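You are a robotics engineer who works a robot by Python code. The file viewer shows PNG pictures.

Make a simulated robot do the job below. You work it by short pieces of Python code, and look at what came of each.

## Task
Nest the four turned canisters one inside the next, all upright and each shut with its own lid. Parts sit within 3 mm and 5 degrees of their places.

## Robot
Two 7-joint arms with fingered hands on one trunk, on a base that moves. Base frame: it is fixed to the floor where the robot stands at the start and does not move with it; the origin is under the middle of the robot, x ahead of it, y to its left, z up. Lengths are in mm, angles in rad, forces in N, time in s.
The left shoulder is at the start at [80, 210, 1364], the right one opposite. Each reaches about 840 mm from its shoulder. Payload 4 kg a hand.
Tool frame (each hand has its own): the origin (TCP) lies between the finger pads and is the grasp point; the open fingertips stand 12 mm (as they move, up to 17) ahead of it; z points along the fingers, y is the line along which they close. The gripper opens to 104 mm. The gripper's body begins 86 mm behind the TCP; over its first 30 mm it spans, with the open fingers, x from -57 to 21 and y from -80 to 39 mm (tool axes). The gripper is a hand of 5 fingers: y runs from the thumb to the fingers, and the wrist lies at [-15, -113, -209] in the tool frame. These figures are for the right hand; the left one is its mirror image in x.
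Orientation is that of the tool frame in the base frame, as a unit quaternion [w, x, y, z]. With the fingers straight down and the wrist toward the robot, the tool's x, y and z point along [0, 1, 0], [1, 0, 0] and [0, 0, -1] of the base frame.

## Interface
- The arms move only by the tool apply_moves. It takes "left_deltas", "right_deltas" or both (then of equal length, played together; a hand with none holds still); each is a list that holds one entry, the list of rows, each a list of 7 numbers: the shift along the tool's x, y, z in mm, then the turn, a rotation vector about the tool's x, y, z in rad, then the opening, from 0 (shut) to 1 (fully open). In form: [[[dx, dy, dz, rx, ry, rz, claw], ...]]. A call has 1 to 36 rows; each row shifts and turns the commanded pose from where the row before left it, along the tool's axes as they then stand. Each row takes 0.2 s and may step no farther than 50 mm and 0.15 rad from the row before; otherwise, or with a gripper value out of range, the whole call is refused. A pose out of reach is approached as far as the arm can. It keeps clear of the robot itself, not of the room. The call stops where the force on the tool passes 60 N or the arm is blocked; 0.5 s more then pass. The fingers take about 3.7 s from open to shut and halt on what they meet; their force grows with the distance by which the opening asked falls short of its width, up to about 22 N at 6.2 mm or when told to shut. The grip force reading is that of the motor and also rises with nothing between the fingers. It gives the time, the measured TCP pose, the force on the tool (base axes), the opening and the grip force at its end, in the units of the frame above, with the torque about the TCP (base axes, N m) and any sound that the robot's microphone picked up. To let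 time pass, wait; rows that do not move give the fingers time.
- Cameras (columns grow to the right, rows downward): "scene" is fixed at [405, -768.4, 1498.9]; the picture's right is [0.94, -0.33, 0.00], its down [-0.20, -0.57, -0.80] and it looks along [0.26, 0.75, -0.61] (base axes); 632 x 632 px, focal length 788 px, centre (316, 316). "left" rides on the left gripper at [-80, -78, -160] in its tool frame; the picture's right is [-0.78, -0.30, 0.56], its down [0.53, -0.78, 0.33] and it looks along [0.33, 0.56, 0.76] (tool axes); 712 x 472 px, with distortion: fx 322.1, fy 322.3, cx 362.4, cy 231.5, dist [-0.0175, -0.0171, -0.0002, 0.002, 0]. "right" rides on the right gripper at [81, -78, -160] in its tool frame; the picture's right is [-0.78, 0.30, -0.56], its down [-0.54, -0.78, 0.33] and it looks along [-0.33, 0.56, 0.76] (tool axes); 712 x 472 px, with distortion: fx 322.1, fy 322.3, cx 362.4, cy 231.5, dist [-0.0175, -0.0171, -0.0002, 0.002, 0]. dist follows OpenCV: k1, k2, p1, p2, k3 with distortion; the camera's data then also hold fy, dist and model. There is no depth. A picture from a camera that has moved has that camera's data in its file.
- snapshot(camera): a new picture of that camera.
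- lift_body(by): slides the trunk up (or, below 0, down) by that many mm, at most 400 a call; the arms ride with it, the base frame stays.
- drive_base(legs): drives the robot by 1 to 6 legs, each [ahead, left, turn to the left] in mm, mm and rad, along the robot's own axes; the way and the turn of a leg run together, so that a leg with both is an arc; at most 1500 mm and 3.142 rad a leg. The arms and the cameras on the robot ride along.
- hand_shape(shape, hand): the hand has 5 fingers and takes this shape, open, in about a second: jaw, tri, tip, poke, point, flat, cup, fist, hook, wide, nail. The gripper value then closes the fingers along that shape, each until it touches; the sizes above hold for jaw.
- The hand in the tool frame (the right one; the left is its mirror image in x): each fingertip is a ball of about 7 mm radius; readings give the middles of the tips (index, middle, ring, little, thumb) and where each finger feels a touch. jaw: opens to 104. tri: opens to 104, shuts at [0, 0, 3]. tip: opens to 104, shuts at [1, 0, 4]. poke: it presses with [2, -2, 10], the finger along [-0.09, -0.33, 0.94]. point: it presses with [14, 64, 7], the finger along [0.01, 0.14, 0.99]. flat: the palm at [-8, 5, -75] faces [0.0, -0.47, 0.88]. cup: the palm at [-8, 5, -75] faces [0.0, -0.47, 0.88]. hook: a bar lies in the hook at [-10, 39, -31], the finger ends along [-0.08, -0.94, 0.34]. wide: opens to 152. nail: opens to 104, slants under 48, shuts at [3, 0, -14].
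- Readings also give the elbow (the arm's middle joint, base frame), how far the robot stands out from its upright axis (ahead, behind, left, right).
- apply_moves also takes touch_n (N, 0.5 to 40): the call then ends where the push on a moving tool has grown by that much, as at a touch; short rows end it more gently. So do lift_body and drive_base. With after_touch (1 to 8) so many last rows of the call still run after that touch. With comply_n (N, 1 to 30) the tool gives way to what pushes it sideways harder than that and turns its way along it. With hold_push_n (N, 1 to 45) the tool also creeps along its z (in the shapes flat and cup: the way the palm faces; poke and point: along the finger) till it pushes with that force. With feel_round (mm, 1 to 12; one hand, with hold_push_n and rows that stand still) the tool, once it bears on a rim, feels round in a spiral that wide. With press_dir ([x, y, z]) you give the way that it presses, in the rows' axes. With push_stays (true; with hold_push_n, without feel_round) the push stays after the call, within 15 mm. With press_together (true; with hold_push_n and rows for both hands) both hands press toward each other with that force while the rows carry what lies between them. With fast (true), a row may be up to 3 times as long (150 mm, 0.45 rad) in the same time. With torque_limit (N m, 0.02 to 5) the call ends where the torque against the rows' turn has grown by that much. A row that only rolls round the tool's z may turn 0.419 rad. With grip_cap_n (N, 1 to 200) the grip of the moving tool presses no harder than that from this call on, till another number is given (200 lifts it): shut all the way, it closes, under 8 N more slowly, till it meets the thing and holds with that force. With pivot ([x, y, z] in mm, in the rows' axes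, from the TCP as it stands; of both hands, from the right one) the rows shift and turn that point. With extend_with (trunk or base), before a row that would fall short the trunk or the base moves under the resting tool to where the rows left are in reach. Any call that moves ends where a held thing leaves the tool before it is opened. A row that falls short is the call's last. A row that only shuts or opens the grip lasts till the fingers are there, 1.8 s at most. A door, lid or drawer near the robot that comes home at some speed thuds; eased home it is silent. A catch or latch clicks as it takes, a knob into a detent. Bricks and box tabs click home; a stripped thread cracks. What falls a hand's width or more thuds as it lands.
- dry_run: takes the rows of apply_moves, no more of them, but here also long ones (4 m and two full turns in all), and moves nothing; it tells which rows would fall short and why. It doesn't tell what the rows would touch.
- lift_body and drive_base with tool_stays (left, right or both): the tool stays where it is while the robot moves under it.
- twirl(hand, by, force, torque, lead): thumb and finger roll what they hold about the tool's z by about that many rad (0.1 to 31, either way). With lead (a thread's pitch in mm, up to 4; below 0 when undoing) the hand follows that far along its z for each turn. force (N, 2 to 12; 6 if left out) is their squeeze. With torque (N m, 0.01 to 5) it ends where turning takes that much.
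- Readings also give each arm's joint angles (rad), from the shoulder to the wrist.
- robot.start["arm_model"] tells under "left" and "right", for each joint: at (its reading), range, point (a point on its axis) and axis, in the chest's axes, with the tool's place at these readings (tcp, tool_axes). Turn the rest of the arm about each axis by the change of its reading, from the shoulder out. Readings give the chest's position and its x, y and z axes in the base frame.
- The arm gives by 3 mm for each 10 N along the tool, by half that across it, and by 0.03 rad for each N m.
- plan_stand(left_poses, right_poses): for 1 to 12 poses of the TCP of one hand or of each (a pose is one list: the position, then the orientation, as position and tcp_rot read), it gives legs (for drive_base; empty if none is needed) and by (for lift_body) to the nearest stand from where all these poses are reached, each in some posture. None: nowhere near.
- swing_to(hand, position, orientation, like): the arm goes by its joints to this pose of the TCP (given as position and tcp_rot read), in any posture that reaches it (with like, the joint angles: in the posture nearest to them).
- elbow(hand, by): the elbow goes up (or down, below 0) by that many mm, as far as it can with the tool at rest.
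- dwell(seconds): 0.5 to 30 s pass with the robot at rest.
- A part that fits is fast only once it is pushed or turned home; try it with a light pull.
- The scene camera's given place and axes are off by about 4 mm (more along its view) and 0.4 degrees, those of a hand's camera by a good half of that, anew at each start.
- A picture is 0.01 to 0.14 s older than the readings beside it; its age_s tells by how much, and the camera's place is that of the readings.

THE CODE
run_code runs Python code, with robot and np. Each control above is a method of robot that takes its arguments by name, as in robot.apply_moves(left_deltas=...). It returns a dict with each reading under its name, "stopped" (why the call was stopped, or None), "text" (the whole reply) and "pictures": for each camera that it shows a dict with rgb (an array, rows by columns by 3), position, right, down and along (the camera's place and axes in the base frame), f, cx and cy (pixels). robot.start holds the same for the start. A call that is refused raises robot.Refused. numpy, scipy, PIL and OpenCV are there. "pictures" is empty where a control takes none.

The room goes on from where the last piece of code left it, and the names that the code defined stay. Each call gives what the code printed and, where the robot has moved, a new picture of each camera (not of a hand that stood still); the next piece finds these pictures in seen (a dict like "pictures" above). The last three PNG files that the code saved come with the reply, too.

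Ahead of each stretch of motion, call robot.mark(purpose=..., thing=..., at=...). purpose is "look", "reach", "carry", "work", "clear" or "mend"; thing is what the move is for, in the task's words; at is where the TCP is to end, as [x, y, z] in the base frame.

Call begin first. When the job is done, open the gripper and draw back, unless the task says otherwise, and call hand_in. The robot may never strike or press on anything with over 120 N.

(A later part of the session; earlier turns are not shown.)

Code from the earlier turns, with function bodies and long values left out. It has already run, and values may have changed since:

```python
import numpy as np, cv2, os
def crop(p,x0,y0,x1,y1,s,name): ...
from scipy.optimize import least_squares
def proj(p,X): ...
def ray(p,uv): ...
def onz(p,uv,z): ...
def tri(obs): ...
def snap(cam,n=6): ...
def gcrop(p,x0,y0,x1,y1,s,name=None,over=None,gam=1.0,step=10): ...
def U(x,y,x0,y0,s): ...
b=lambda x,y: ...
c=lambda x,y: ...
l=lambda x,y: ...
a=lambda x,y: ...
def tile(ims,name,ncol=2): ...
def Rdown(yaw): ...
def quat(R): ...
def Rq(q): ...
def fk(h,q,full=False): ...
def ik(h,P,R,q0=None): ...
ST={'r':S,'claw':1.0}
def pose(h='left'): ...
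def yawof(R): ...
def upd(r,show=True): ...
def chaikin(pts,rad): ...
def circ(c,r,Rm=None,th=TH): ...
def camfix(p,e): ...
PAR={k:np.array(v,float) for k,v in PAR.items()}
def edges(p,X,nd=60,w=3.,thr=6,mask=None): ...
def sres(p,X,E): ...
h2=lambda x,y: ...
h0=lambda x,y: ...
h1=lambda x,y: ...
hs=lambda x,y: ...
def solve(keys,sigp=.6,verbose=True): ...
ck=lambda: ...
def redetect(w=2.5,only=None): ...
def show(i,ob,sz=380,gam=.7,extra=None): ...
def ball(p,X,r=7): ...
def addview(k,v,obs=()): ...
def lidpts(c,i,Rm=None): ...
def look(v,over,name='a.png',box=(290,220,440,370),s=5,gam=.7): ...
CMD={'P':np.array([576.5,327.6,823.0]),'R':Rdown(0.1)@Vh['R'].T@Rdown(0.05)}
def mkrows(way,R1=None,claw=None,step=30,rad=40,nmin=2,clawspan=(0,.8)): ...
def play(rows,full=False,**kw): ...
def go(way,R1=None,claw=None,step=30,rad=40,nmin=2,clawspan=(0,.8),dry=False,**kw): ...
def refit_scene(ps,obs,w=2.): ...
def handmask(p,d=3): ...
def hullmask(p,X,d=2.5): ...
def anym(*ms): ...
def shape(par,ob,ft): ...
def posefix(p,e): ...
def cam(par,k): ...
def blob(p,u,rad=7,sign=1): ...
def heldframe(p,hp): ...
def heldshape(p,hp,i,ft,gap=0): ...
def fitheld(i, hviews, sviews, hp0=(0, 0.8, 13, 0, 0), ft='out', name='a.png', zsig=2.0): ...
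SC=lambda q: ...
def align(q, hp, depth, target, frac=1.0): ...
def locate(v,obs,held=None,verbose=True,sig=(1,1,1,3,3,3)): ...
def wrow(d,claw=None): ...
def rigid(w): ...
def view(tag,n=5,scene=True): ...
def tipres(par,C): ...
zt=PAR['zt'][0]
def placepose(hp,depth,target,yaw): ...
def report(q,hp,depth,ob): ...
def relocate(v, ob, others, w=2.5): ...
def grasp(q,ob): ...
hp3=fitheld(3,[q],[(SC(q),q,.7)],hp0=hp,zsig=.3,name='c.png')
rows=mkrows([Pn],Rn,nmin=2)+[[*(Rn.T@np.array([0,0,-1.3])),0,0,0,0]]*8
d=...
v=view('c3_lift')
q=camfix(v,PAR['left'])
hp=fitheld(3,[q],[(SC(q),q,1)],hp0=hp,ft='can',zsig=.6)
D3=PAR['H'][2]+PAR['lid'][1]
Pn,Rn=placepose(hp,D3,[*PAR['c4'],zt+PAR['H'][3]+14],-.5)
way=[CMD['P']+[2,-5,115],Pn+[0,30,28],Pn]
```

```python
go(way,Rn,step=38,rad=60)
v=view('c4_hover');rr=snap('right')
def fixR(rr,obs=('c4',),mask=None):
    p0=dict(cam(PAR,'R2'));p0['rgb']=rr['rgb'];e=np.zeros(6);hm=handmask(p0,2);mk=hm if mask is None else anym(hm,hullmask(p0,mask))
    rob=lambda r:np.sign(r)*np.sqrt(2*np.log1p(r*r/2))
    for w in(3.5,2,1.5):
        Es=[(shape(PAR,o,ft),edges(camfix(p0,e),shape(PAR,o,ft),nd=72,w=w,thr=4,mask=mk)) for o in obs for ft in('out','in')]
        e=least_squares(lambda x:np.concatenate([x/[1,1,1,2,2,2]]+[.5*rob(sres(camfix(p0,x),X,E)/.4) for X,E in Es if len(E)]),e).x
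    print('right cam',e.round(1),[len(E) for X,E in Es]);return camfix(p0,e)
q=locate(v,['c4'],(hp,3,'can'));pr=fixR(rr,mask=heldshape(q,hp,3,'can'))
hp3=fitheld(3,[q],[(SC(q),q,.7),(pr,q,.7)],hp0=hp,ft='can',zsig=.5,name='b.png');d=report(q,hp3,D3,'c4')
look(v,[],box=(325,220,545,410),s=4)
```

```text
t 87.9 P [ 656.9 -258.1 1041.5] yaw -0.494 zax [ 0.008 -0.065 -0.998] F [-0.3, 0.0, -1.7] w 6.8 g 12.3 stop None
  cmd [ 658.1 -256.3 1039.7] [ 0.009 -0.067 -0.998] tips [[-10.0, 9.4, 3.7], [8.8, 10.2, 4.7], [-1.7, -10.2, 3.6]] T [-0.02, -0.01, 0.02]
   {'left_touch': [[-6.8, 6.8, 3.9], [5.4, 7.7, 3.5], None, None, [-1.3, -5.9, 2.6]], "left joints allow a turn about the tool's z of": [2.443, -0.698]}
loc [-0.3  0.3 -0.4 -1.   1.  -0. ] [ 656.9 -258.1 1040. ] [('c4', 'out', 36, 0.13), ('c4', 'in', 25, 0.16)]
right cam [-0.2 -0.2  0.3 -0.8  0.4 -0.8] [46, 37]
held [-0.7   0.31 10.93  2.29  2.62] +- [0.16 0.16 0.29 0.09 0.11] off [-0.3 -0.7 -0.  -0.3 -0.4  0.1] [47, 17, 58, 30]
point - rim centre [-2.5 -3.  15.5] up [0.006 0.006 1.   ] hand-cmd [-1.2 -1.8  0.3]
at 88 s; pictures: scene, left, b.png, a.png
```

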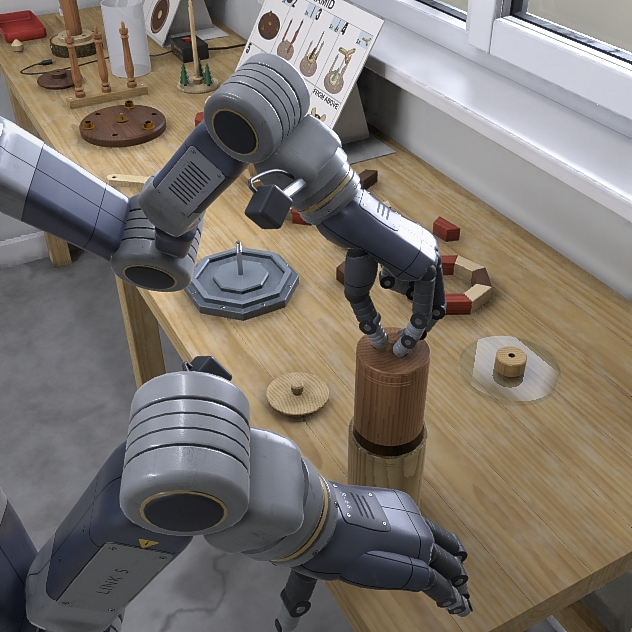

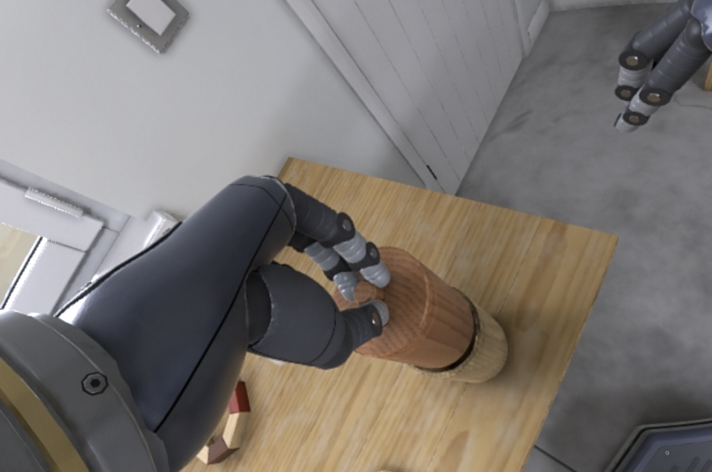

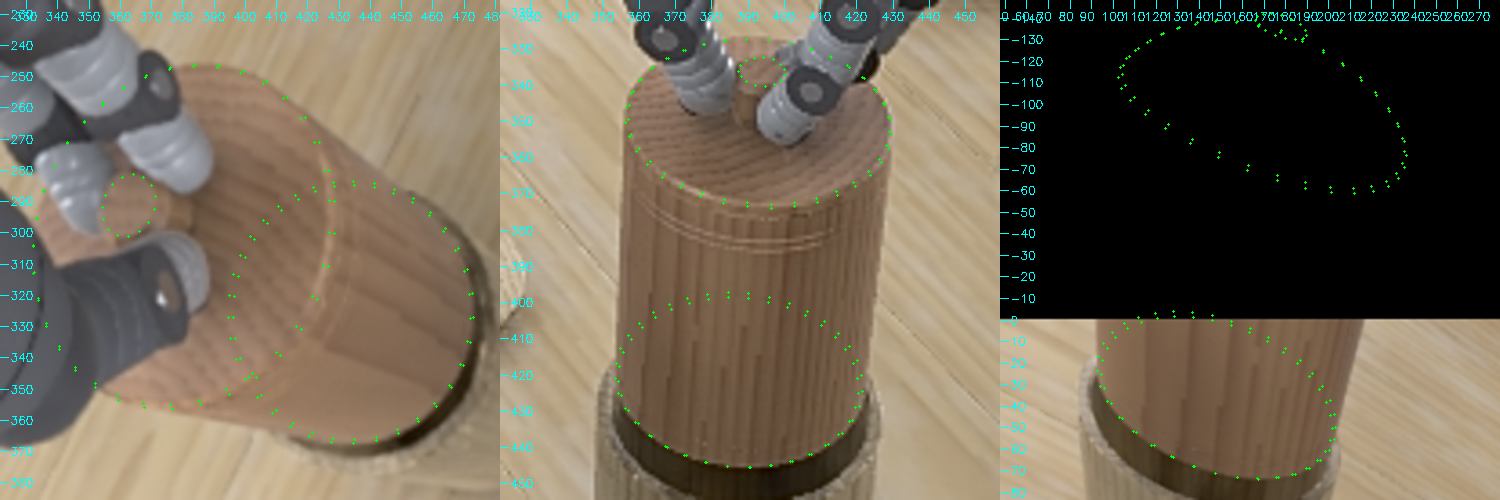

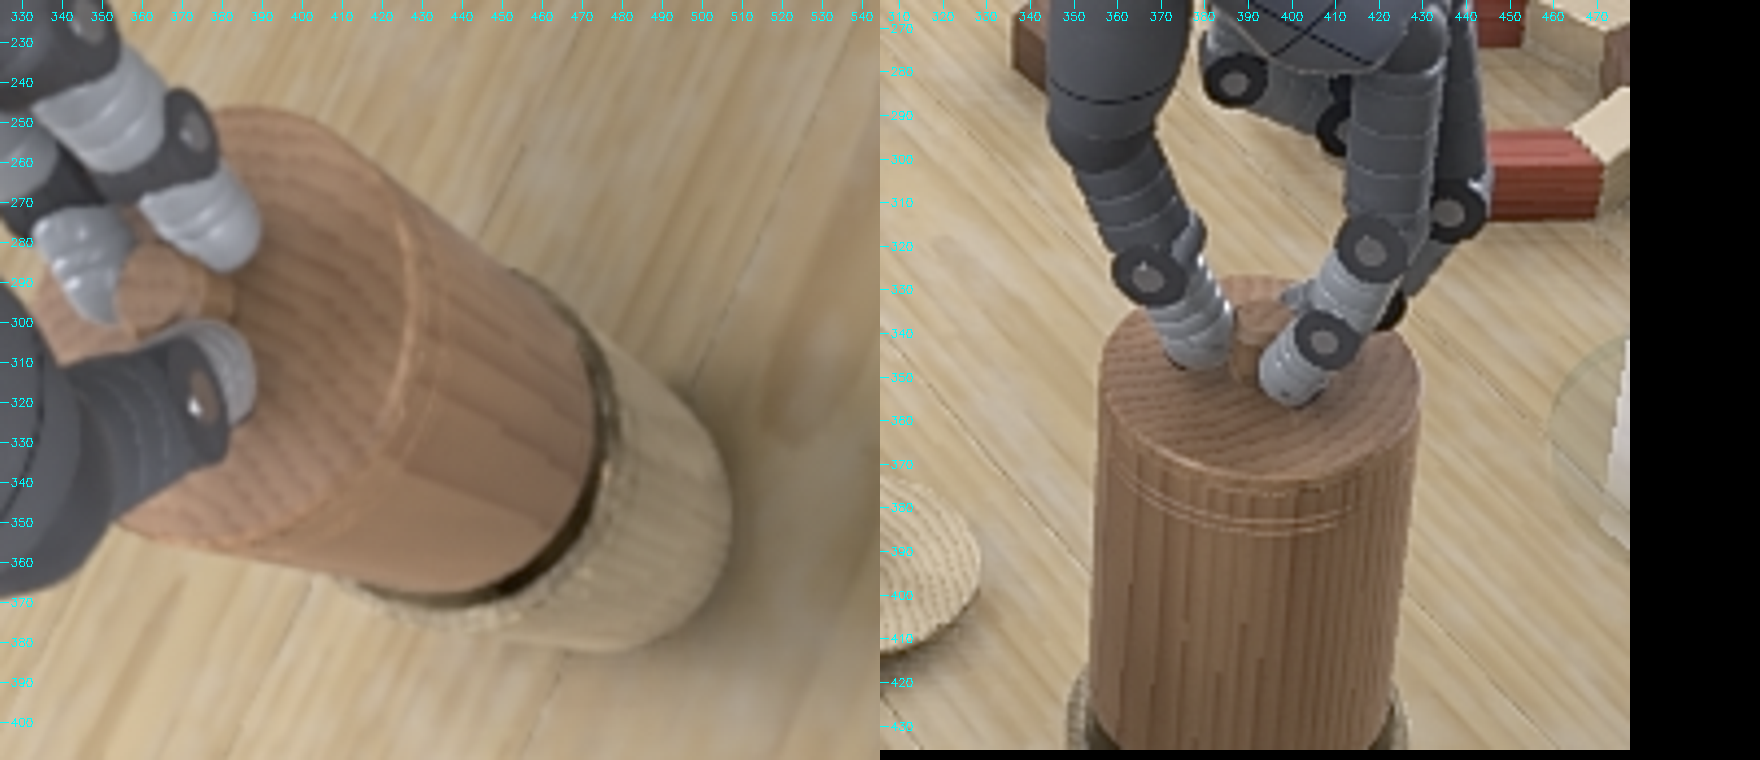

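```python
for R3 in(34.4,34.2):
    PAR['R'][2]=R3
    hp3=fitheld(3,[q],[(SC(q),q,.4),(pr,q,.4)],hp0=hp,ft='can',zsig=.5,name='b.png');d=report(q,hp3,D3,'c4')
hp=hp3
Pn,Rn=align(q,hp,D3,[PAR['c4'][0],PAR['c4'][1],zt+PAR['H'][3]+4],.9)
go([Pn+[0,0,3],Pn],Rn,step=6,nmin=3,rad=3)
v=view('c4_near');rr=snap('right')
q=locate(v,['c4'],(hp,3,'can'));pr=fixR(rr,mask=heldshape(q,hp,3,'can'))
hp3=fitheld(3,[q],[(SC(q),q,.5),(pr,q,.5)],hp0=hp,ft='can',zsig=.3,name='b.png');d=report(q,hp3,D3,'c4')
tile([gcrop(v,380,260,520,400,4.3,gam=.7),gcrop(v['scene'],335,380,440,485,5.7,gam=.7),gcrop(rr,70,0,220,150,4,gam=.7)],'a.png',3)
```

```text
held [-0.2   0.7  11.88  2.25  2.7 ] +- [0.15 0.15 0.27 0.09 0.1 ] off [-0.3  0.1 -0.1  0.1  0.1  0.1] [47, 16, 56, 30]
point - rim centre [-1.8 -2.7 14.6] up [0.005 0.006 1.   ] hand-cmd [-1.2 -1.8  0.3]
held [-0.45  0.51 11.47  2.25  2.66] +- [0.15 0.15 0.26 0.09 0.1 ] off [-0.3 -0.1 -0.1 -0.1 -0.1  0. ] [47, 16, 57, 29]
point - rim centre [-2.1 -2.9 15. ] up [0.005 0.006 1.   ] hand-cmd [-1.2 -1.8  0.3]
t 89.7 P [ 660.  -255.1 1028.6] yaw -0.504 zax [ 0.005 -0.064 -0.998] F [0.4, 0.3, -0.8] w 6.7 g 12.6 stop None
  cmd [ 659.7 -254.  1028.8] [ 0.014 -0.062 -0.998] tips [[-10.0, 9.4, 3.7], [9.0, 10.1, 3.2], [-1.7, -10.2, 3.6]] T [-0.02, -0.03, -0.01]
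   {'left_touch': [[-6.5, 6.7, 4.0], [5.9, 6.9, 3.3], None, None, [-0.6, -6.0, 2.8]], "left joints allow a turn about the tool's z of": [2.443, -0.698]}
loc [-0.5  0.2  0.1  0.   4.5 -0. ] [ 660.1 -254.8 1028.3] [('c4', 'out', 40, 0.13), ('c4', 'in', 27, 0.14)]
right cam [-0.5 -0.6  0.4 -1.   0.5 -1.2] [47, 35]
held [-0.67  0.35 11.19  2.08  2.98] +- [0.13 0.13 0.22 0.09 0.1 ] off [-0.7  0.2  0.1 -0.2  0.2  0.1] [46, 16, 59, 34]
point - rim centre [0.8 0.8 3.5] up [0.005 0.001 1.   ] hand-cmd [ 0.4 -0.8 -0.5]
at 90 s; pictures: scene, left, b.png, a.png
```

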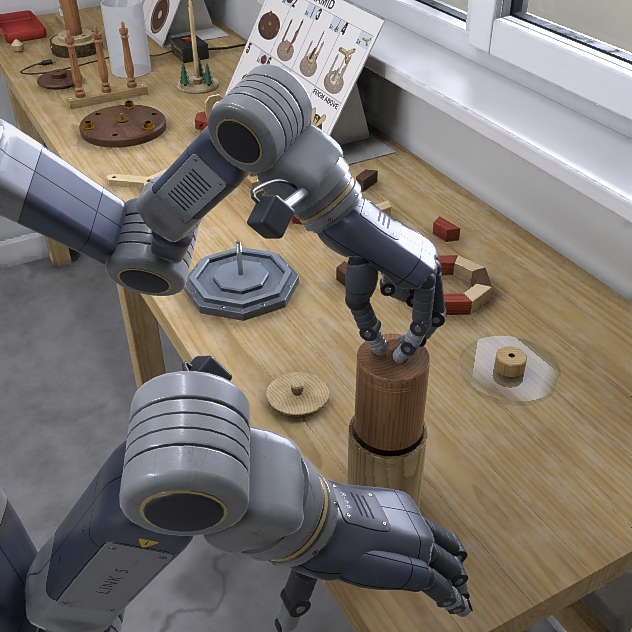

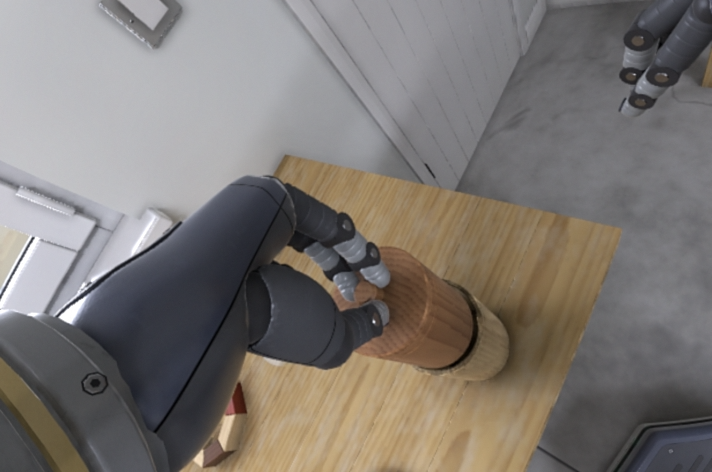

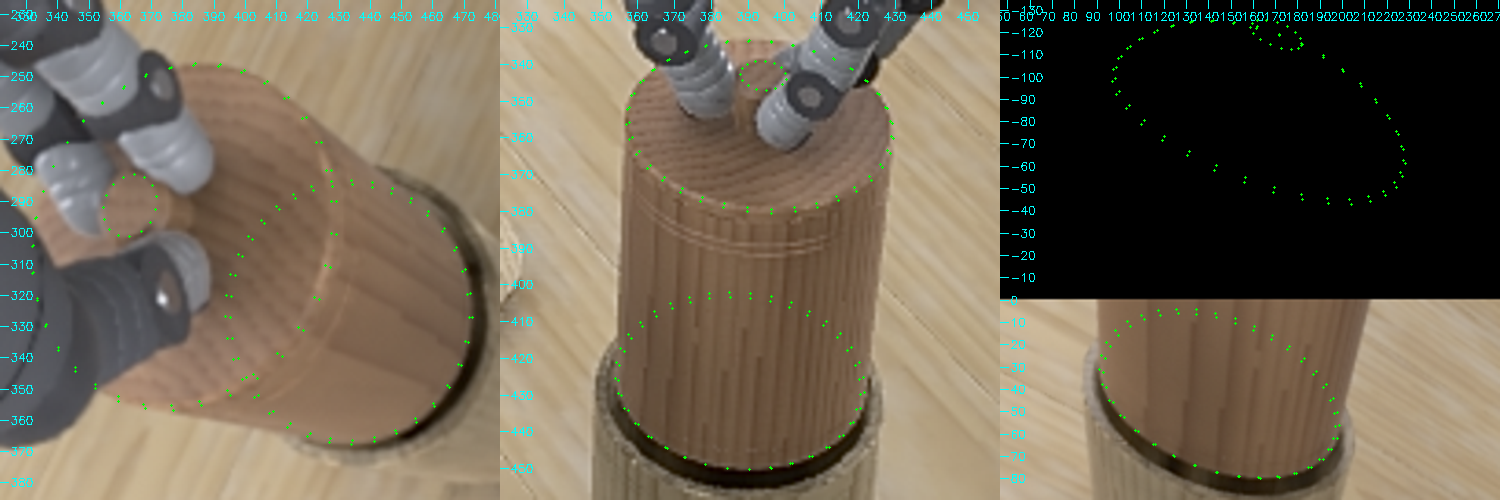

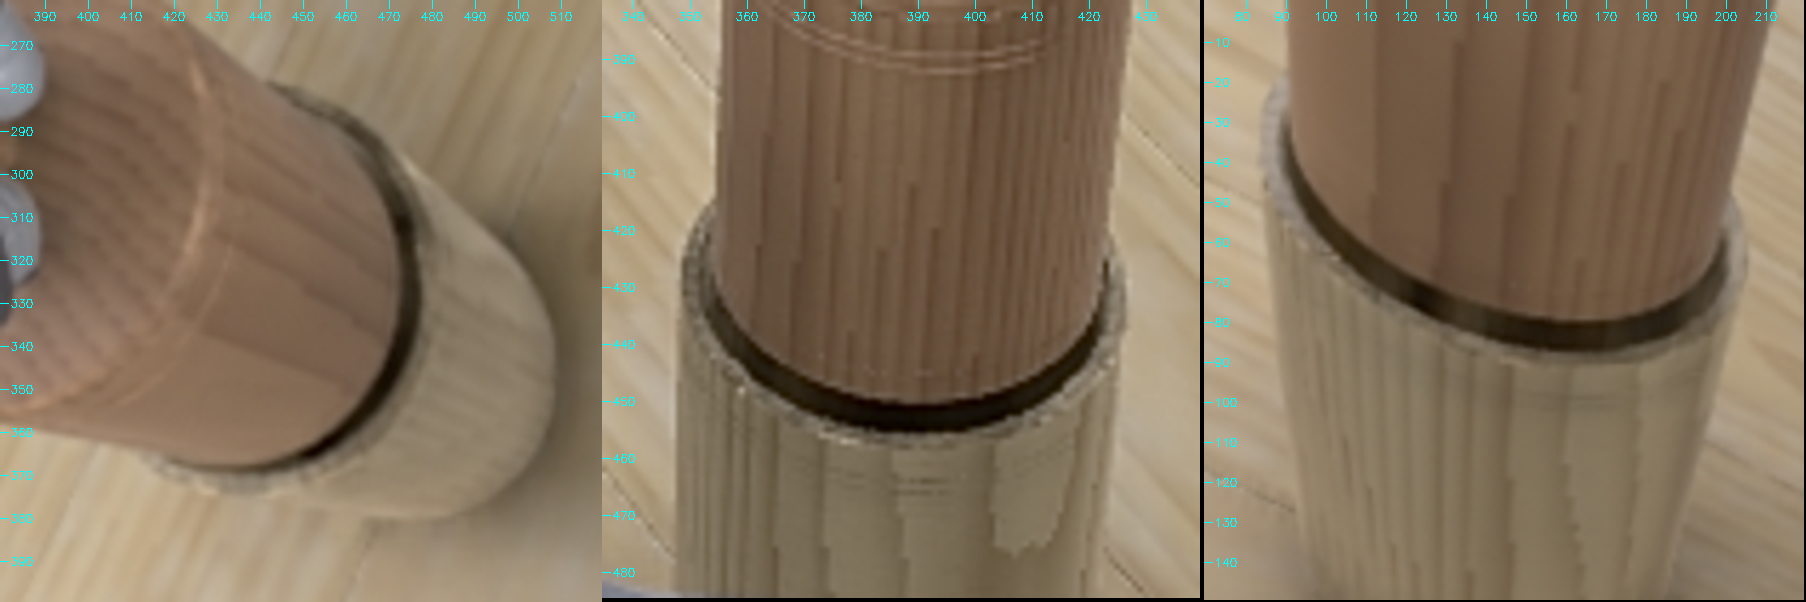

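```python
hp=hp3
rows=[wrow([-.4,-.7,-1.5]),wrow([0,0,-2]),wrow([0,0,-2.5]),wrow([0,0,-3]),wrow([0,0,-4])]+[wrow([-.02,0,-5])]*19+[wrow([0,0,-4]),wrow([0,0,-3])]+[wrow([0,0,-1.6])]*5
r=play(rows,touch_n=3.5)
v=view('c4_in');rr=snap('right')
q=camfix(v,PAR['left']);d=report(q,hp,0,'c4')
tile([gcrop(v,300,210,500,410,3,gam=.7),gcrop(v['scene'],335,370,440,475,5.7,gam=.7),gcrop(rr,70,0,220,150,4,gam=.7)],'a.png',3)
```

```text
t 96.6 P [ 657.7 -255.6  912.4] yaw -0.501 zax [ 0.007 -0.068 -0.998] F [-0.1, -0.6, 0.3] w 6.8 g 12.1 stop stopped in row 31 (left hand): the force on the tool changed by as much as was asked; the commanded pose now lies on the row's line, as far along as the tool got
  cmd [ 658.9 -254.7  905.8] [ 0.014 -0.062 -0.998] tips [[-10.4, 8.9, 3.6], [9.0, 10.1, 3.2], [-1.7, -10.2, 3.6]] T [0.03, -0.01, -0.01]
   {'left_touch': [[-6.6, 7.0, 4.6], [6.4, 6.9, 3.5], None, None, [-1.7, -5.1, 3.3]], "left joints allow a turn about the tool's z of": [3.142, -2.967], 'stopped in row 31 (left hand)': "the force on the tool changed by as much as was asked; the commanded pose now lies on the row's line, as far along as the tool got"}
point - rim centre [ -1.    0.4 -21. ] up [-0.     0.003  1.   ] hand-cmd [ 0.1  0.3 -1.5]
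at 97 s; pictures: scene, left, a.png
```

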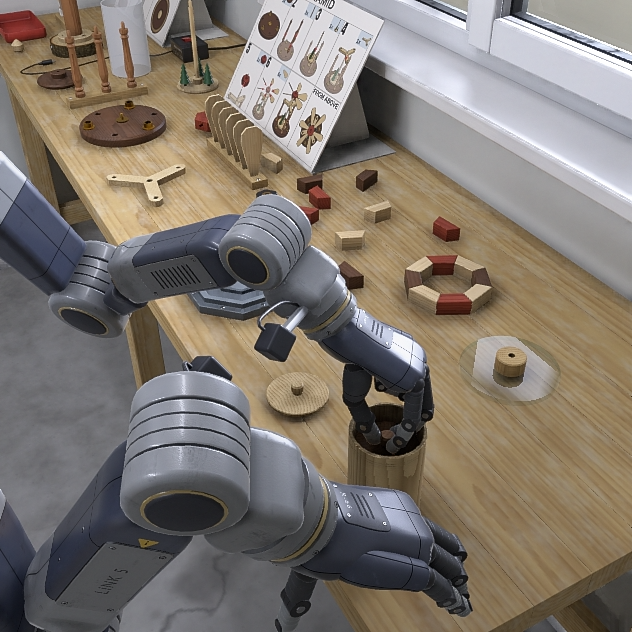

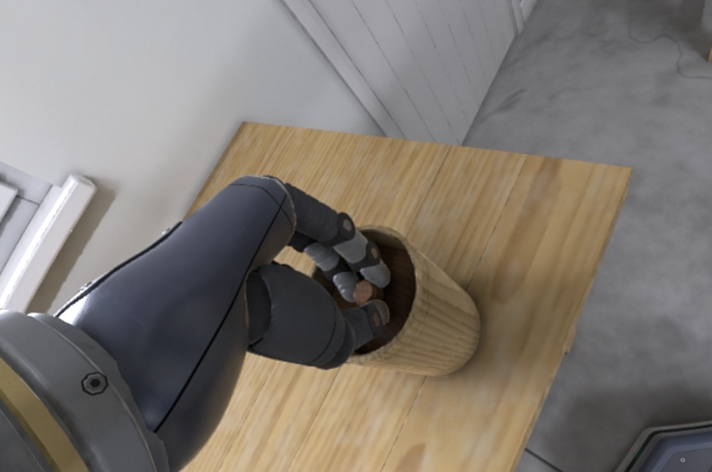

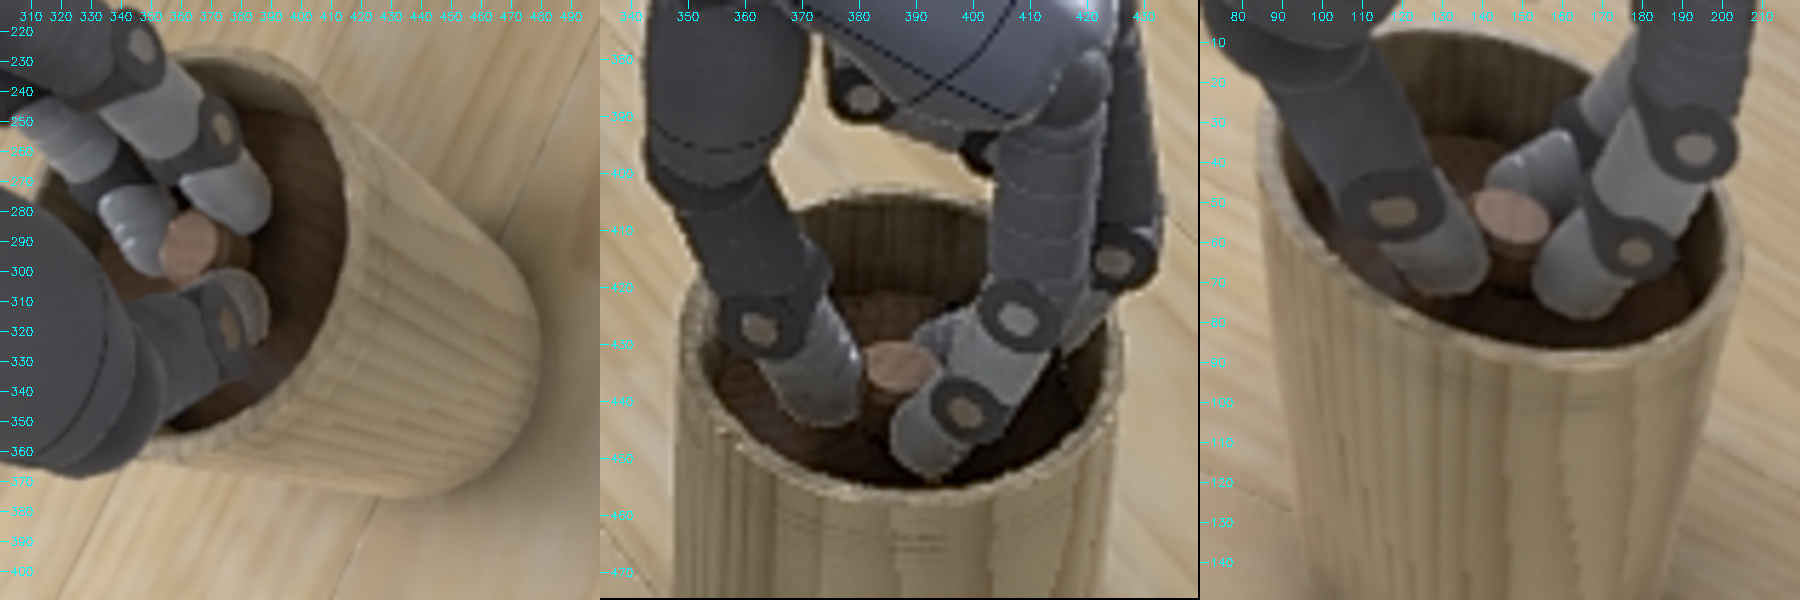

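```python
CMD['P']=np.array([658.6,-255,911.5])
robot.mark(purpose='clear',thing='cherry canister, inside the pale canister',at=[658.6,-255,950])
r=play([wrow([0,0,0],.15),wrow([0,0,3],.15),wrow([0,0,8],.15),wrow([0,0,15],.15),wrow([0,0,13],.18)])
v=view('c4_rel');rr=snap('right');vrel=v
tile([gcrop(v,320,210,520,410,3,gam=.7),gcrop(v['scene'],335,370,440,475,5.7,gam=.7),gcrop(rr,70,0,220,150,4,gam=.7)],'b.png',3)
o=refit_scene(v['scene'],['c4','l4'])
if np.linalg.norm(o['c4']-PAR['c4'])<2 and r['left_gripper_width']>14 and not r.get('stopped') and np.linalg.norm(o['l4']-PAR['l4'])<2.5:
    tgt=np.r_[PAR['l4']+[0,.8],zt+38]
    robot.mark(purpose='reach',thing='lid of the largest (pale) canister',at=[float(tgt[0]),float(tgt[1]),821])
    go([CMD['P']+[-3,20,16],tgt+[2,-10,115],tgt],Rdown(-.2),claw=.29,step=32,rad=70,clawspan=(.1,.6))
    v=view('l4_near');q=relocate(v,'l4',['c4']);print('lid in tool',(q['R'].T@(np.r_[PAR['l4'],zt+PAR['lid'][0]]-q['P'])).round(1))
    look(v,[shape(PAR,'l4','top')[::12]],box=(320,220,480,380))
```

```text
t 98.7 P [ 657.6 -254.2  950.1] yaw -0.504 zax [ 0.01  -0.057 -0.998] F [-0.6, 0.7, 0.4] w 19.3 g 0.0 stop None
  cmd [ 658.6 -255.   950.5] [ 0.014 -0.062 -0.998] tips [[-9.4, 16.0, 3.9], [7.7, 15.6, 2.8], [0.6, -17.4, 3.1]] T [0.0, 0.02, -0.03]
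   {"left joints allow a turn about the tool's z of": [2.618, -1.047]}
c4 [ 659.1 -257.4] shift [ 0.2 -0.3] inl 41 / 96
l4 [626.1 -56.5] shift [0.3 1.7] inl 28 / 48
t 101.9 P [625.4 -56.5 838.6] yaw -0.205 zax [-0.003 -0.003 -1.   ] F [-0.2, 0.5, -0.1] w 30.6 g 0.1 stop None
  cmd [625.9 -57.4 838.7] [ 0. -0. -1.] tips [[-9.5, 22.2, 4.2], [7.4, 22.0, 3.6], [-0.4, -22.9, 2.8]] T [0.04, 0.01, 0.01]
   {"left joints allow a turn about the tool's z of": [3.665, -1.396]}
l4 [625.2 -59.6] shift [-0.7 -1.4] hand [-0.4 -1.  -0.3  0.8 -0.2 -3. ] [48, 27, 0, 30]
lid in tool [-1.2  0.4 29. ]
at 102 s; pictures: scene, left, b.png, a.png
```

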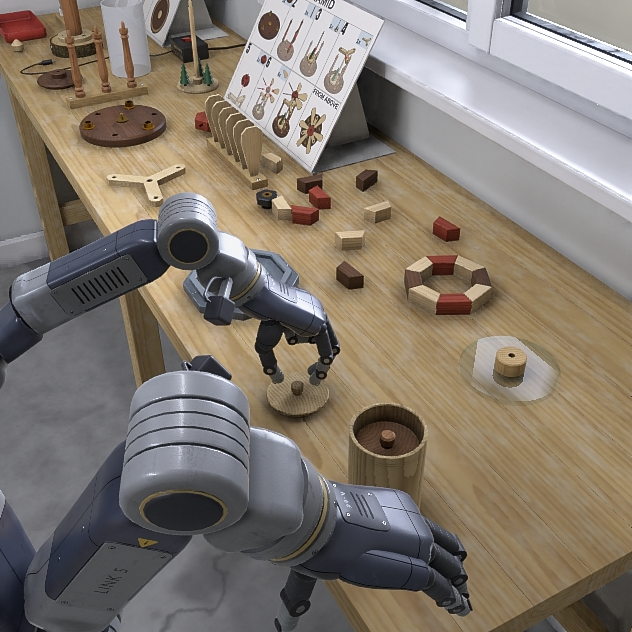

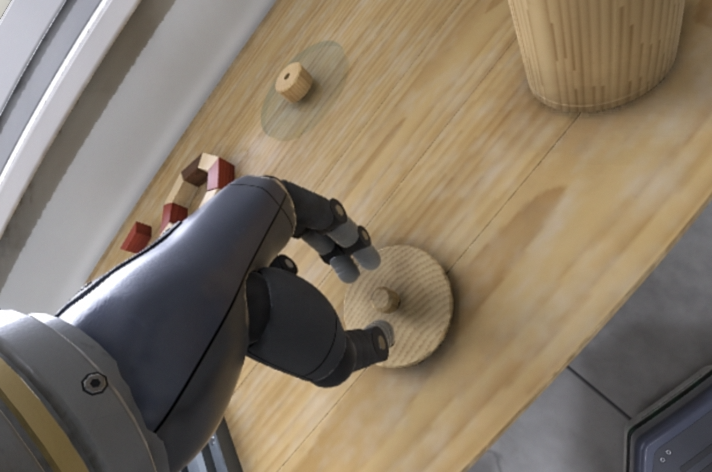

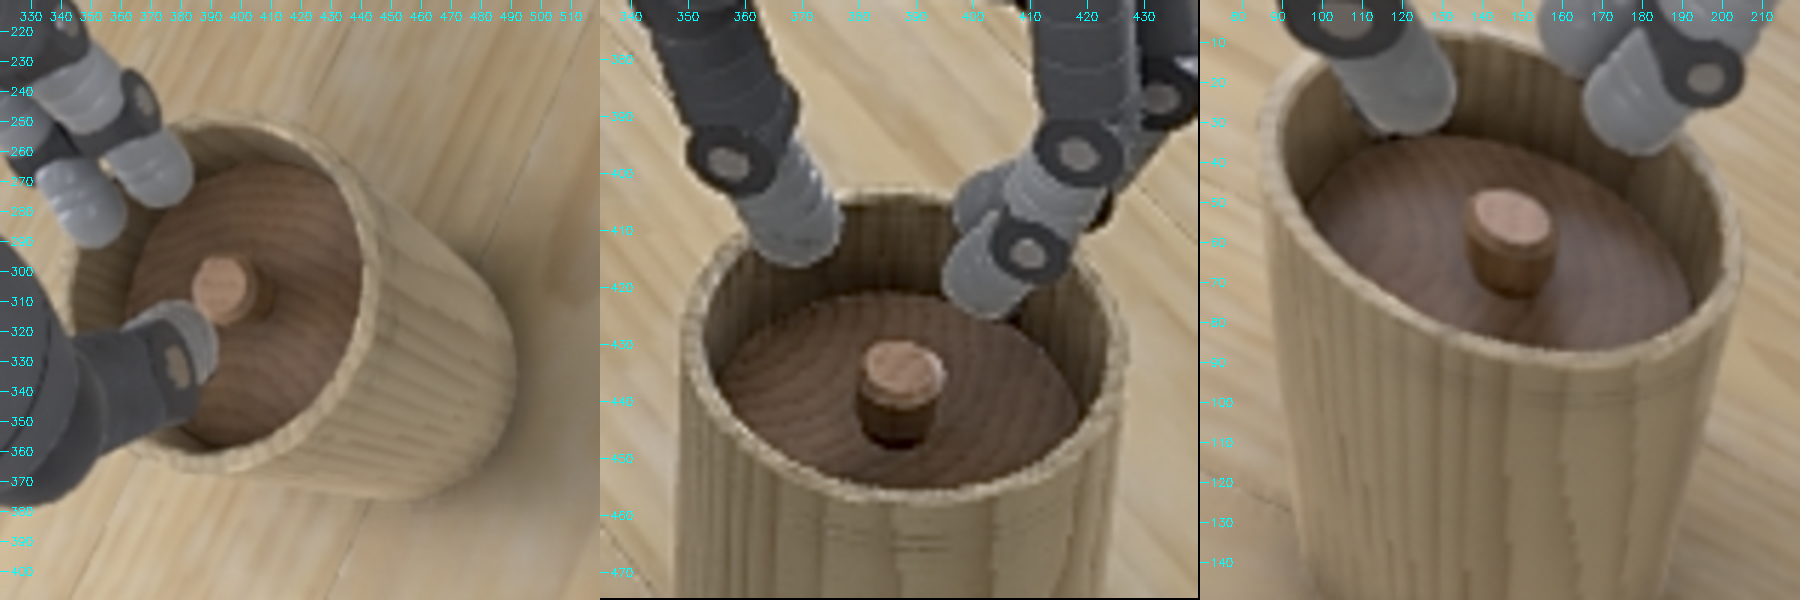

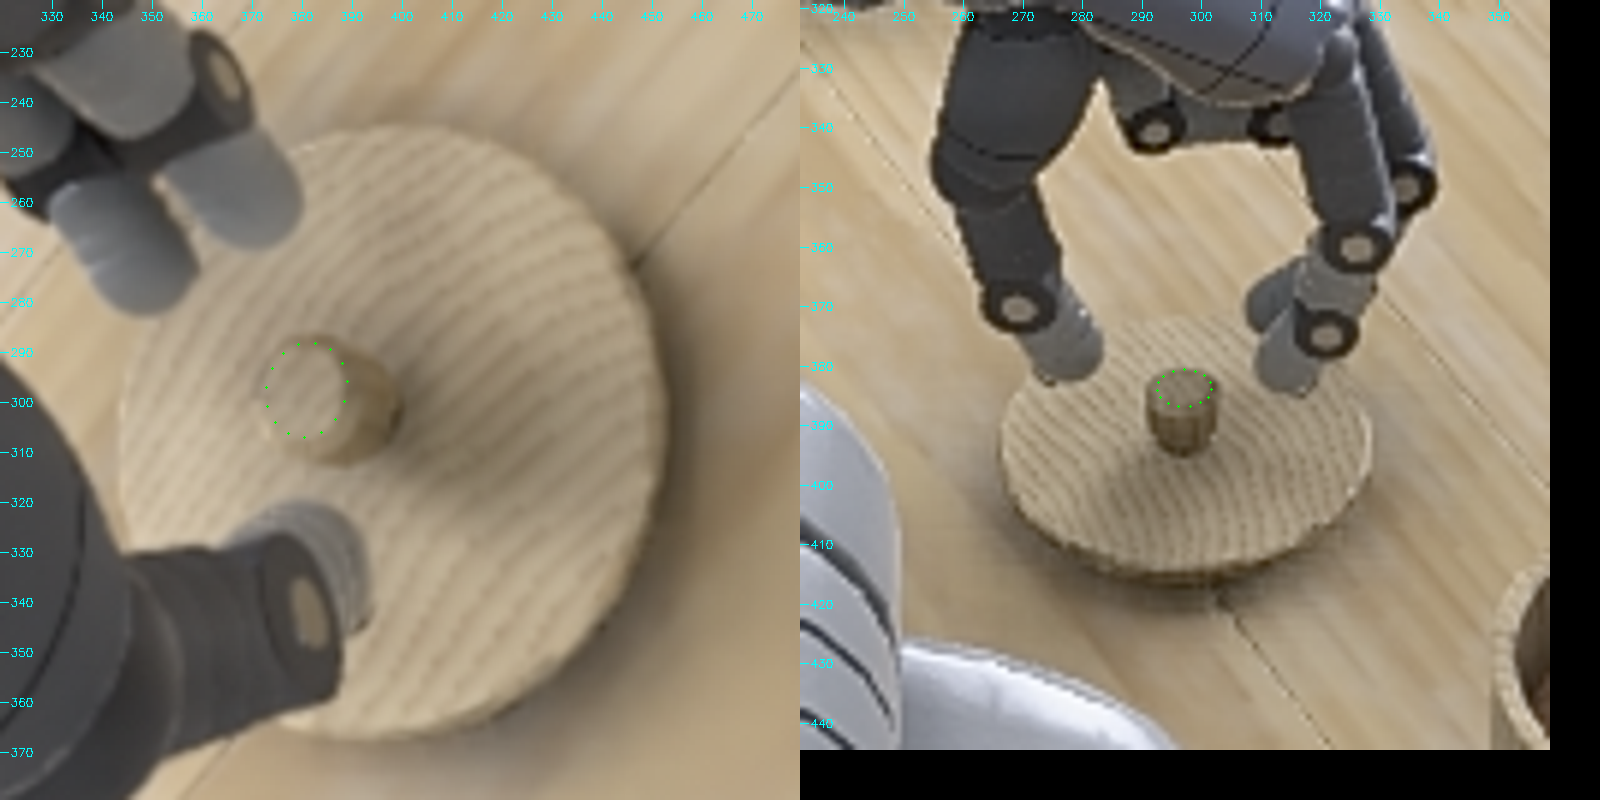

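```python
d=q['R'].T@(np.r_[PAR['l4'],zt+PAR['lid'][0]]-q['P'])-[-.3,0,12.]
r=play([[*(d*f),0,0,0,ST['claw']-dc] for f,dc in((.2,0),(.35,0),(.3,.02),(.15,.04))]+[[0,0,0,0,0,0,0]],grip_cap_n=13)
ok=sum(t is not None for t in r.get('left_touch',[]))==3 and 6<r['left_gripper_width']<12 and r['left_finger_force']>7
if ok:
    hp=np.array([-.2,.2,12,1.1,.5]);PAR['R'][3]=39.6
    Pn,Rn=placepose(hp,8.1,[*PAR['c4'],zt+PAR['H'][3]+13],-.5)
    robot.mark(purpose='carry',thing='pale lid onto the largest (pale) canister',at=[float(Pn[0]),float(Pn[1]),936])
    go([CMD['P']+[2,-5,160],Pn+[-2,15,26],Pn],Rn,step=32,rad=70)
    v=view('l4_hover');rr=snap('right');q=locate(v,['c4'],(hp,4,'out'));pr=fixR(rr,mask=heldshape(q,hp,4,'out'))
    hp=fitheld(4,[q],[(SC(q),q,.6),(pr,q,.6)],hp0=hp,zsig=.7,name='c.png');d=report(q,hp,8.1,'c4')
    tile([gcrop(v,310,210,510,410,3,gam=.7),gcrop(v['scene'],335,370,440,475,5.7,gam=.7),gcrop(rr,70,0,220,150,4,gam=.7)],'a.png',3)
```

```text
t 104.5 P [625.4 -57.  822.3] yaw -0.205 zax [-0.003 -0.003 -1.   ] F [-0.8, 0.4, 0.4] w 5.5 g 9.4 stop None
  cmd [626.1 -58.4 821.6] [ 0. -0. -1.] tips [[-10.3, 9.1, 4.9], [8.5, 11.4, 3.9], [0.6, -12.6, 2.2]] T [-0.03, 0.01, 0.0]
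   {'left_touch': [[-5.7, 6.4, 5.3], [5.0, 6.1, 4.2], None, None, [0.8, -6.8, 2.5]], "left joints allow a turn about the tool's z of": [3.665, -1.396]}
at 104 s; pictures: scene, left
```

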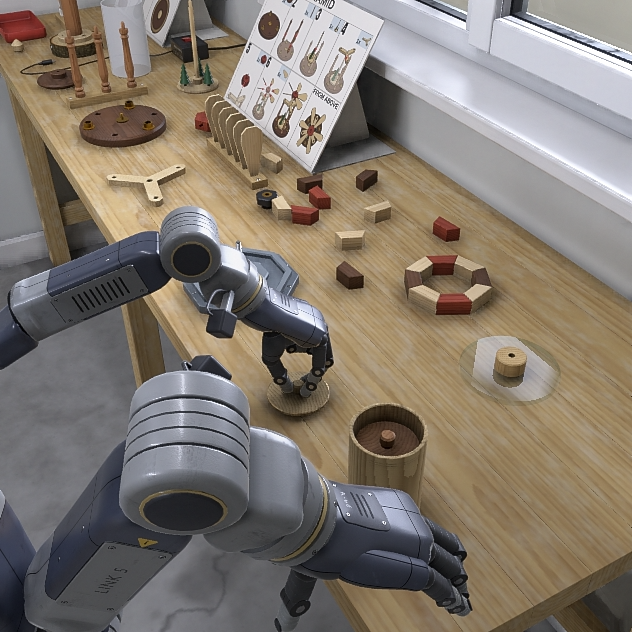

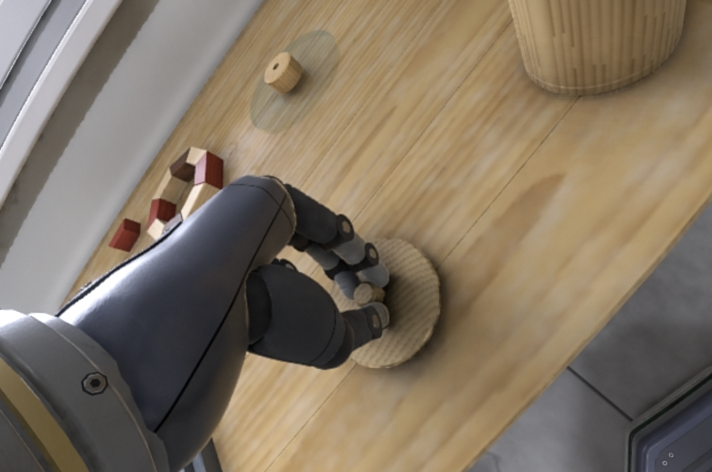

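```python
hp=np.array([-.2,.2,12,1.1,.5]);PAR['R'][3]=39.6
Pn,Rn=placepose(hp,8.1,[*PAR['c4'],zt+PAR['H'][3]+13],-.5)
robot.mark(purpose='carry',thing='pale lid onto the largest (pale) canister',at=[float(Pn[0]),float(Pn[1]),936])
go([CMD['P']+[2,-5,160],Pn+[-2,15,26],Pn],Rn,step=32,rad=70)
v=view('l4_hover');rr=snap('right');q=locate(v,['c4'],(hp,4,'out'));pr=fixR(rr,mask=heldshape(q,hp,4,'out'))
hp=fitheld(4,[q],[(SC(q),q,.6),(pr,q,.6)],hp0=hp,zsig=.7,name='c.png');d=report(q,hp,8.1,'c4')
tile([gcrop(v,310,210,510,410,3,gam=.7),gcrop(v['scene'],335,370,440,475,5.7,gam=.7),gcrop(rr,70,0,220,150,4,gam=.7)],'a.png',3)
```

```text
t 108.2 P [ 658.3 -256.2  953. ] yaw -0.503 zax [ 0.007 -0.012 -1.   ] F [0.5, 0.3, -0.2] w 5.9 g 9.5 stop None
  cmd [ 658.6 -256.7  953.9] [ 0.013 -0.017 -1.   ] tips [[-9.0, 8.6, 3.9], [9.3, 10.2, 3.8], [0.6, -12.6, 2.2]] T [-0.01, -0.01, 0.01]
   {'left_touch': [[-5.4, 6.3, 3.4], [5.4, 7.0, 4.8], None, None, [-0.3, -7.2, 3.0]], "left joints allow a turn about the tool's z of": [2.618, -1.047]}
loc [-0.8 -0.2 -0.4 -0.2  0.3 -0. ] [ 657.6 -256.6  952.2] [('c4', 'out', 29, 0.13), ('c4', 'in', 1, 1.19)]
right cam [ 0.1  0.2 -0.3 -1.   0.1 -0.9] [29, 24]
held [-0.36 -0.21 11.66  0.6   1.57] +- [0.11 0.12 0.29 0.24 0.34] off [ 0.4 -0.1  0.1  0.2 -0.2  0.4] [43, 18, 57, 45]
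point - rim centre [-1.4  0.4 11.6] up [-0.012 -0.016  1.   ] hand-cmd [-1.   0.1 -1.7]
at 108 s; pictures: scene, left, c.png, a.png
```

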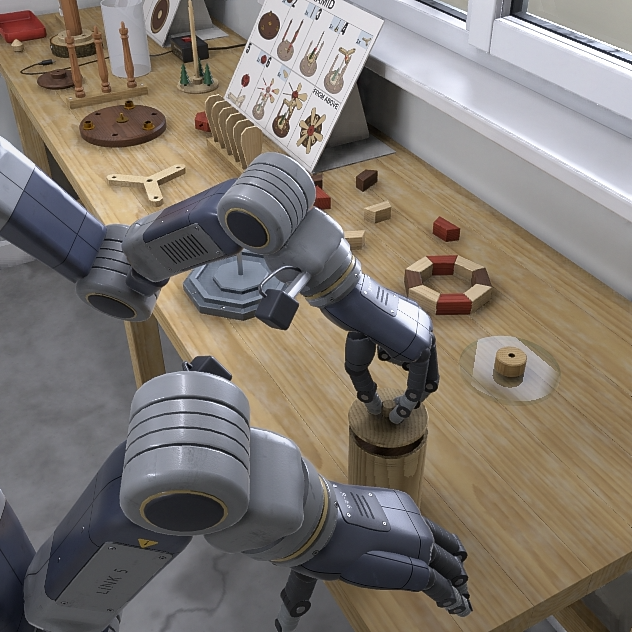

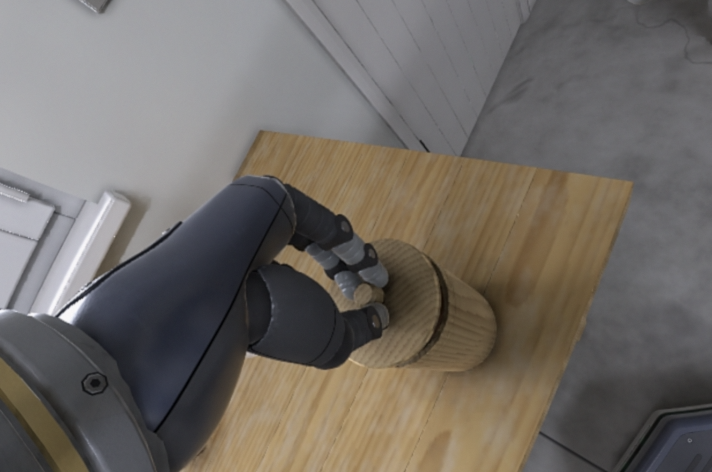

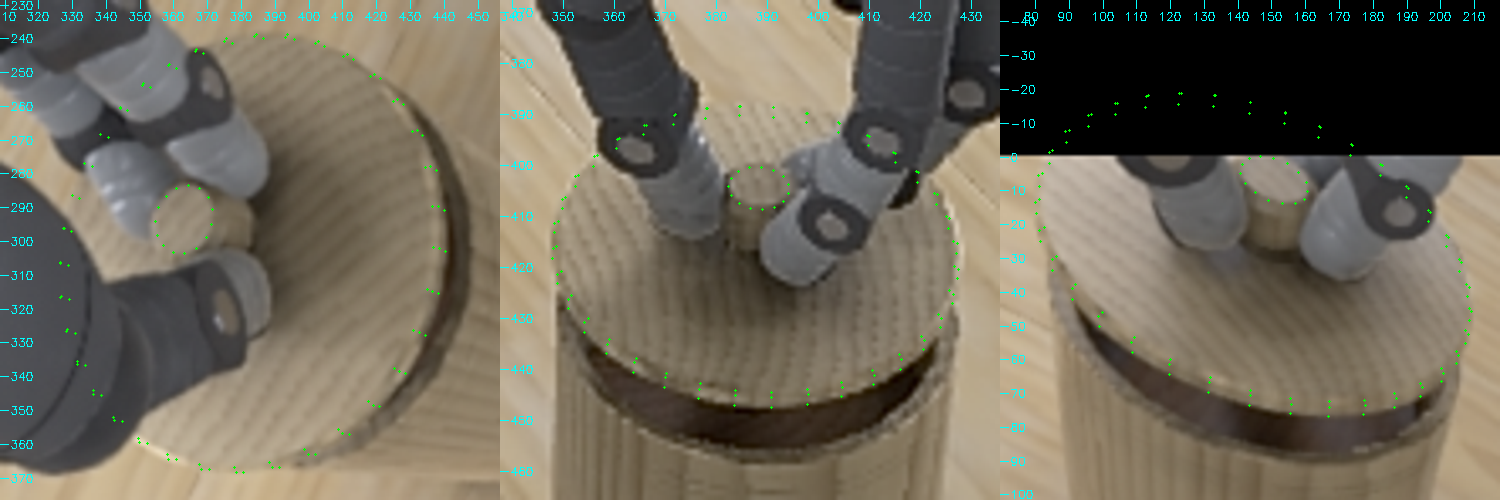

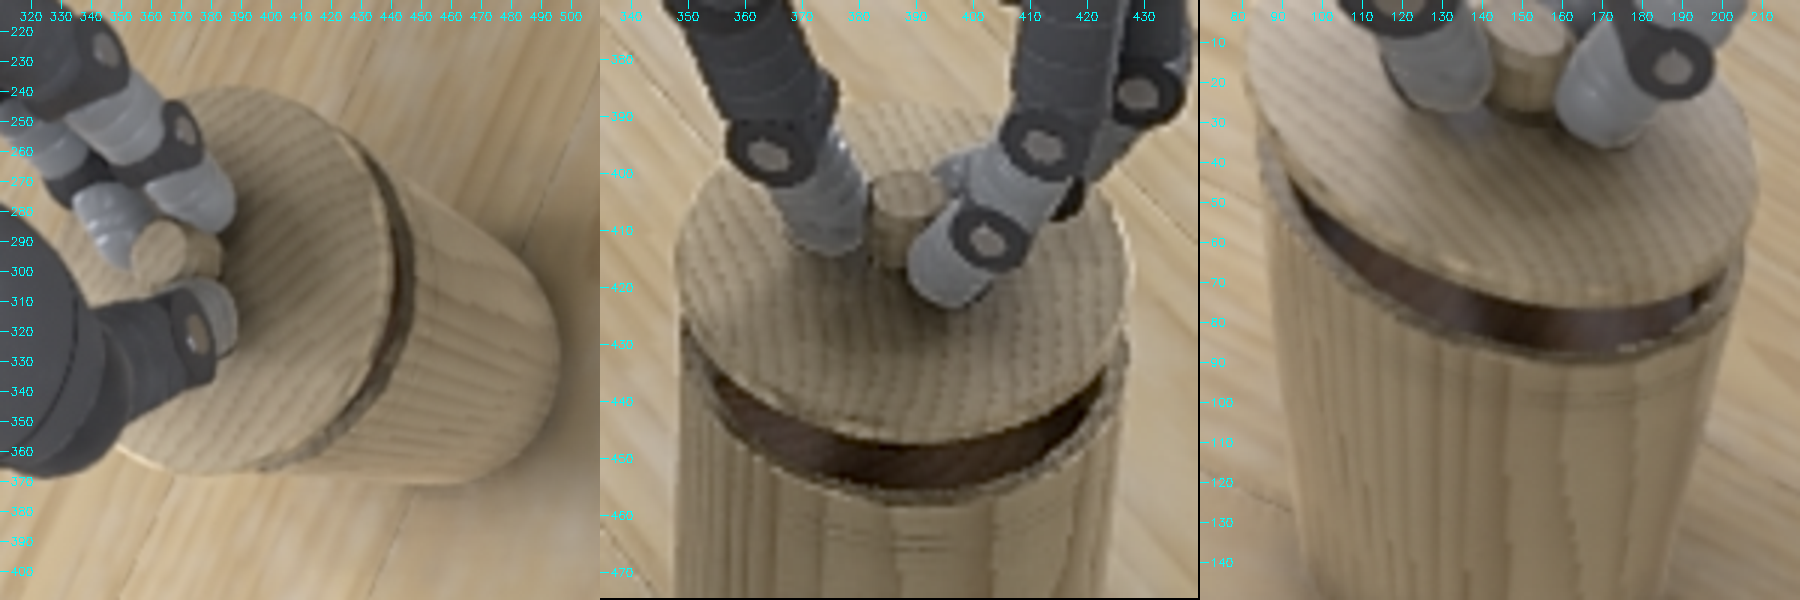

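```python
Pn,Rn=align(q,hp,8.1,[PAR['c4'][0]-.4,PAR['c4'][1]+.1,zt+PAR['H'][3]+2],.85)
rows=mkrows([Pn],Rn,nmin=3)+[[*(Rn.T@np.array([0,0,-1.3])),0,0,0,0]]*9
r=play(rows,touch_n=3)
v=view('l4_touch');rr=snap('right');q=locate(v,['c4'],(hp,4,'out'),sig=(.8,.8,.6,2,2,2));d=report(q,hp,8.1,'c4')
tile([gcrop(v,310,210,510,410,3,gam=.7),gcrop(v['scene'],335,370,440,475,5.7,gam=.7),gcrop(rr,70,0,220,150,4,gam=.7)],'a.png',3)
if d[2]<-1.8:
    robot.mark(purpose='work',thing='press the pale lid home',at=[659,-257,935.7])
    r=play([[0,0,0,0,0,0,0]]*6,hold_push_n=18)
    v=view('l4_pressed');rr=snap('right');q=locate(v,['c4'],(hp,4,'out'),sig=(.8,.8,.6,2,2,2));d=report(q,hp,8.1,'c4')
    tile([gcrop(v,310,210,510,410,3,gam=.7),gcrop(v['scene'],335,370,440,475,5.7,gam=.7),gcrop(rr,70,0,220,150,4,gam=.7)],'b.png',3)
```

```text
t 110.4 P [ 659.9 -256.8  938.4] yaw -0.502 zax [ 0.002 -0.027 -1.   ] F [-0.1, -0.4, -0.6] w 7.2 g 11.0 stop stopped in row 9 (left hand): the force on the tool changed by as much as was asked; the commanded pose now lies on the row's line, as far along as the tool got
  cmd [ 659.8 -256.7  932.5] [ 0.003 -0.031 -1.   ] tips [[-8.7, 10.6, 4.3], [9.3, 10.2, 3.8], [0.6, -12.6, 2.2]] T [0.03, 0.01, -0.01]
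   {'left_touch': [[-6.4, 5.7, 3.8], [4.5, 7.4, 4.0], None, None, [0.1, -6.9, 3.2]], "left joints allow a turn about the tool's z of": [2.618, -1.047], 'stopped in row 9 (left hand)': "the force on the tool changed by as much as was asked; the commanded pose now lies on the row's line, as far along as the tool got"}
loc [-1.3  0.4 -0.2  0.4  1.  -0. ] [ 658.8 -256.8  938.5] [('c4', 'out', 28, 0.12)]
point - rim centre [-0.3 -0.1 -2. ] up [-0.005 -0.003  1.   ] hand-cmd [-1.1  0.   0.1]
t 111.8 P [ 660.3 -257.6  935.6] yaw -0.504 zax [ 0.007 -0.031 -0.999] F [-2.3, 1.5, 16.9] w 7.8 g 13.0 stop None
  cmd [ 659.9 -256.8  938.4] [ 0.003 -0.031 -1.   ] tips [[-10.1, 9.2, 3.8], [9.2, 10.2, 2.9], [0.2, -12.0, 1.7]] T [0.06, 0.24, 0.0]
   {'left_mean force': [-1.66, 1.46, 14.02], 'left_touch': [[-7.5, 7.6, 6.9], [6.1, 5.7, 3.2], None, None, [-2.1, -10.7, 7.8]], 'right_mean force': [-0.16, 0.19, -0.17], "left joints allow a turn about the tool's z of": [2.618, -1.222], 'heard': 'snap'}
loc [-1.8  0.6 -0.3  0.5  1.4 -0. ] [ 658.6 -256.5  935.5] [('c4', 'out', 29, 0.12)]
point - rim centre [-0.4  0.1 -5. ] up [-0.01   0.003  1.   ] hand-cmd [-1.7  1.1 -0.1]
at 112 s; pictures: scene, left, a.png, b.png
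```

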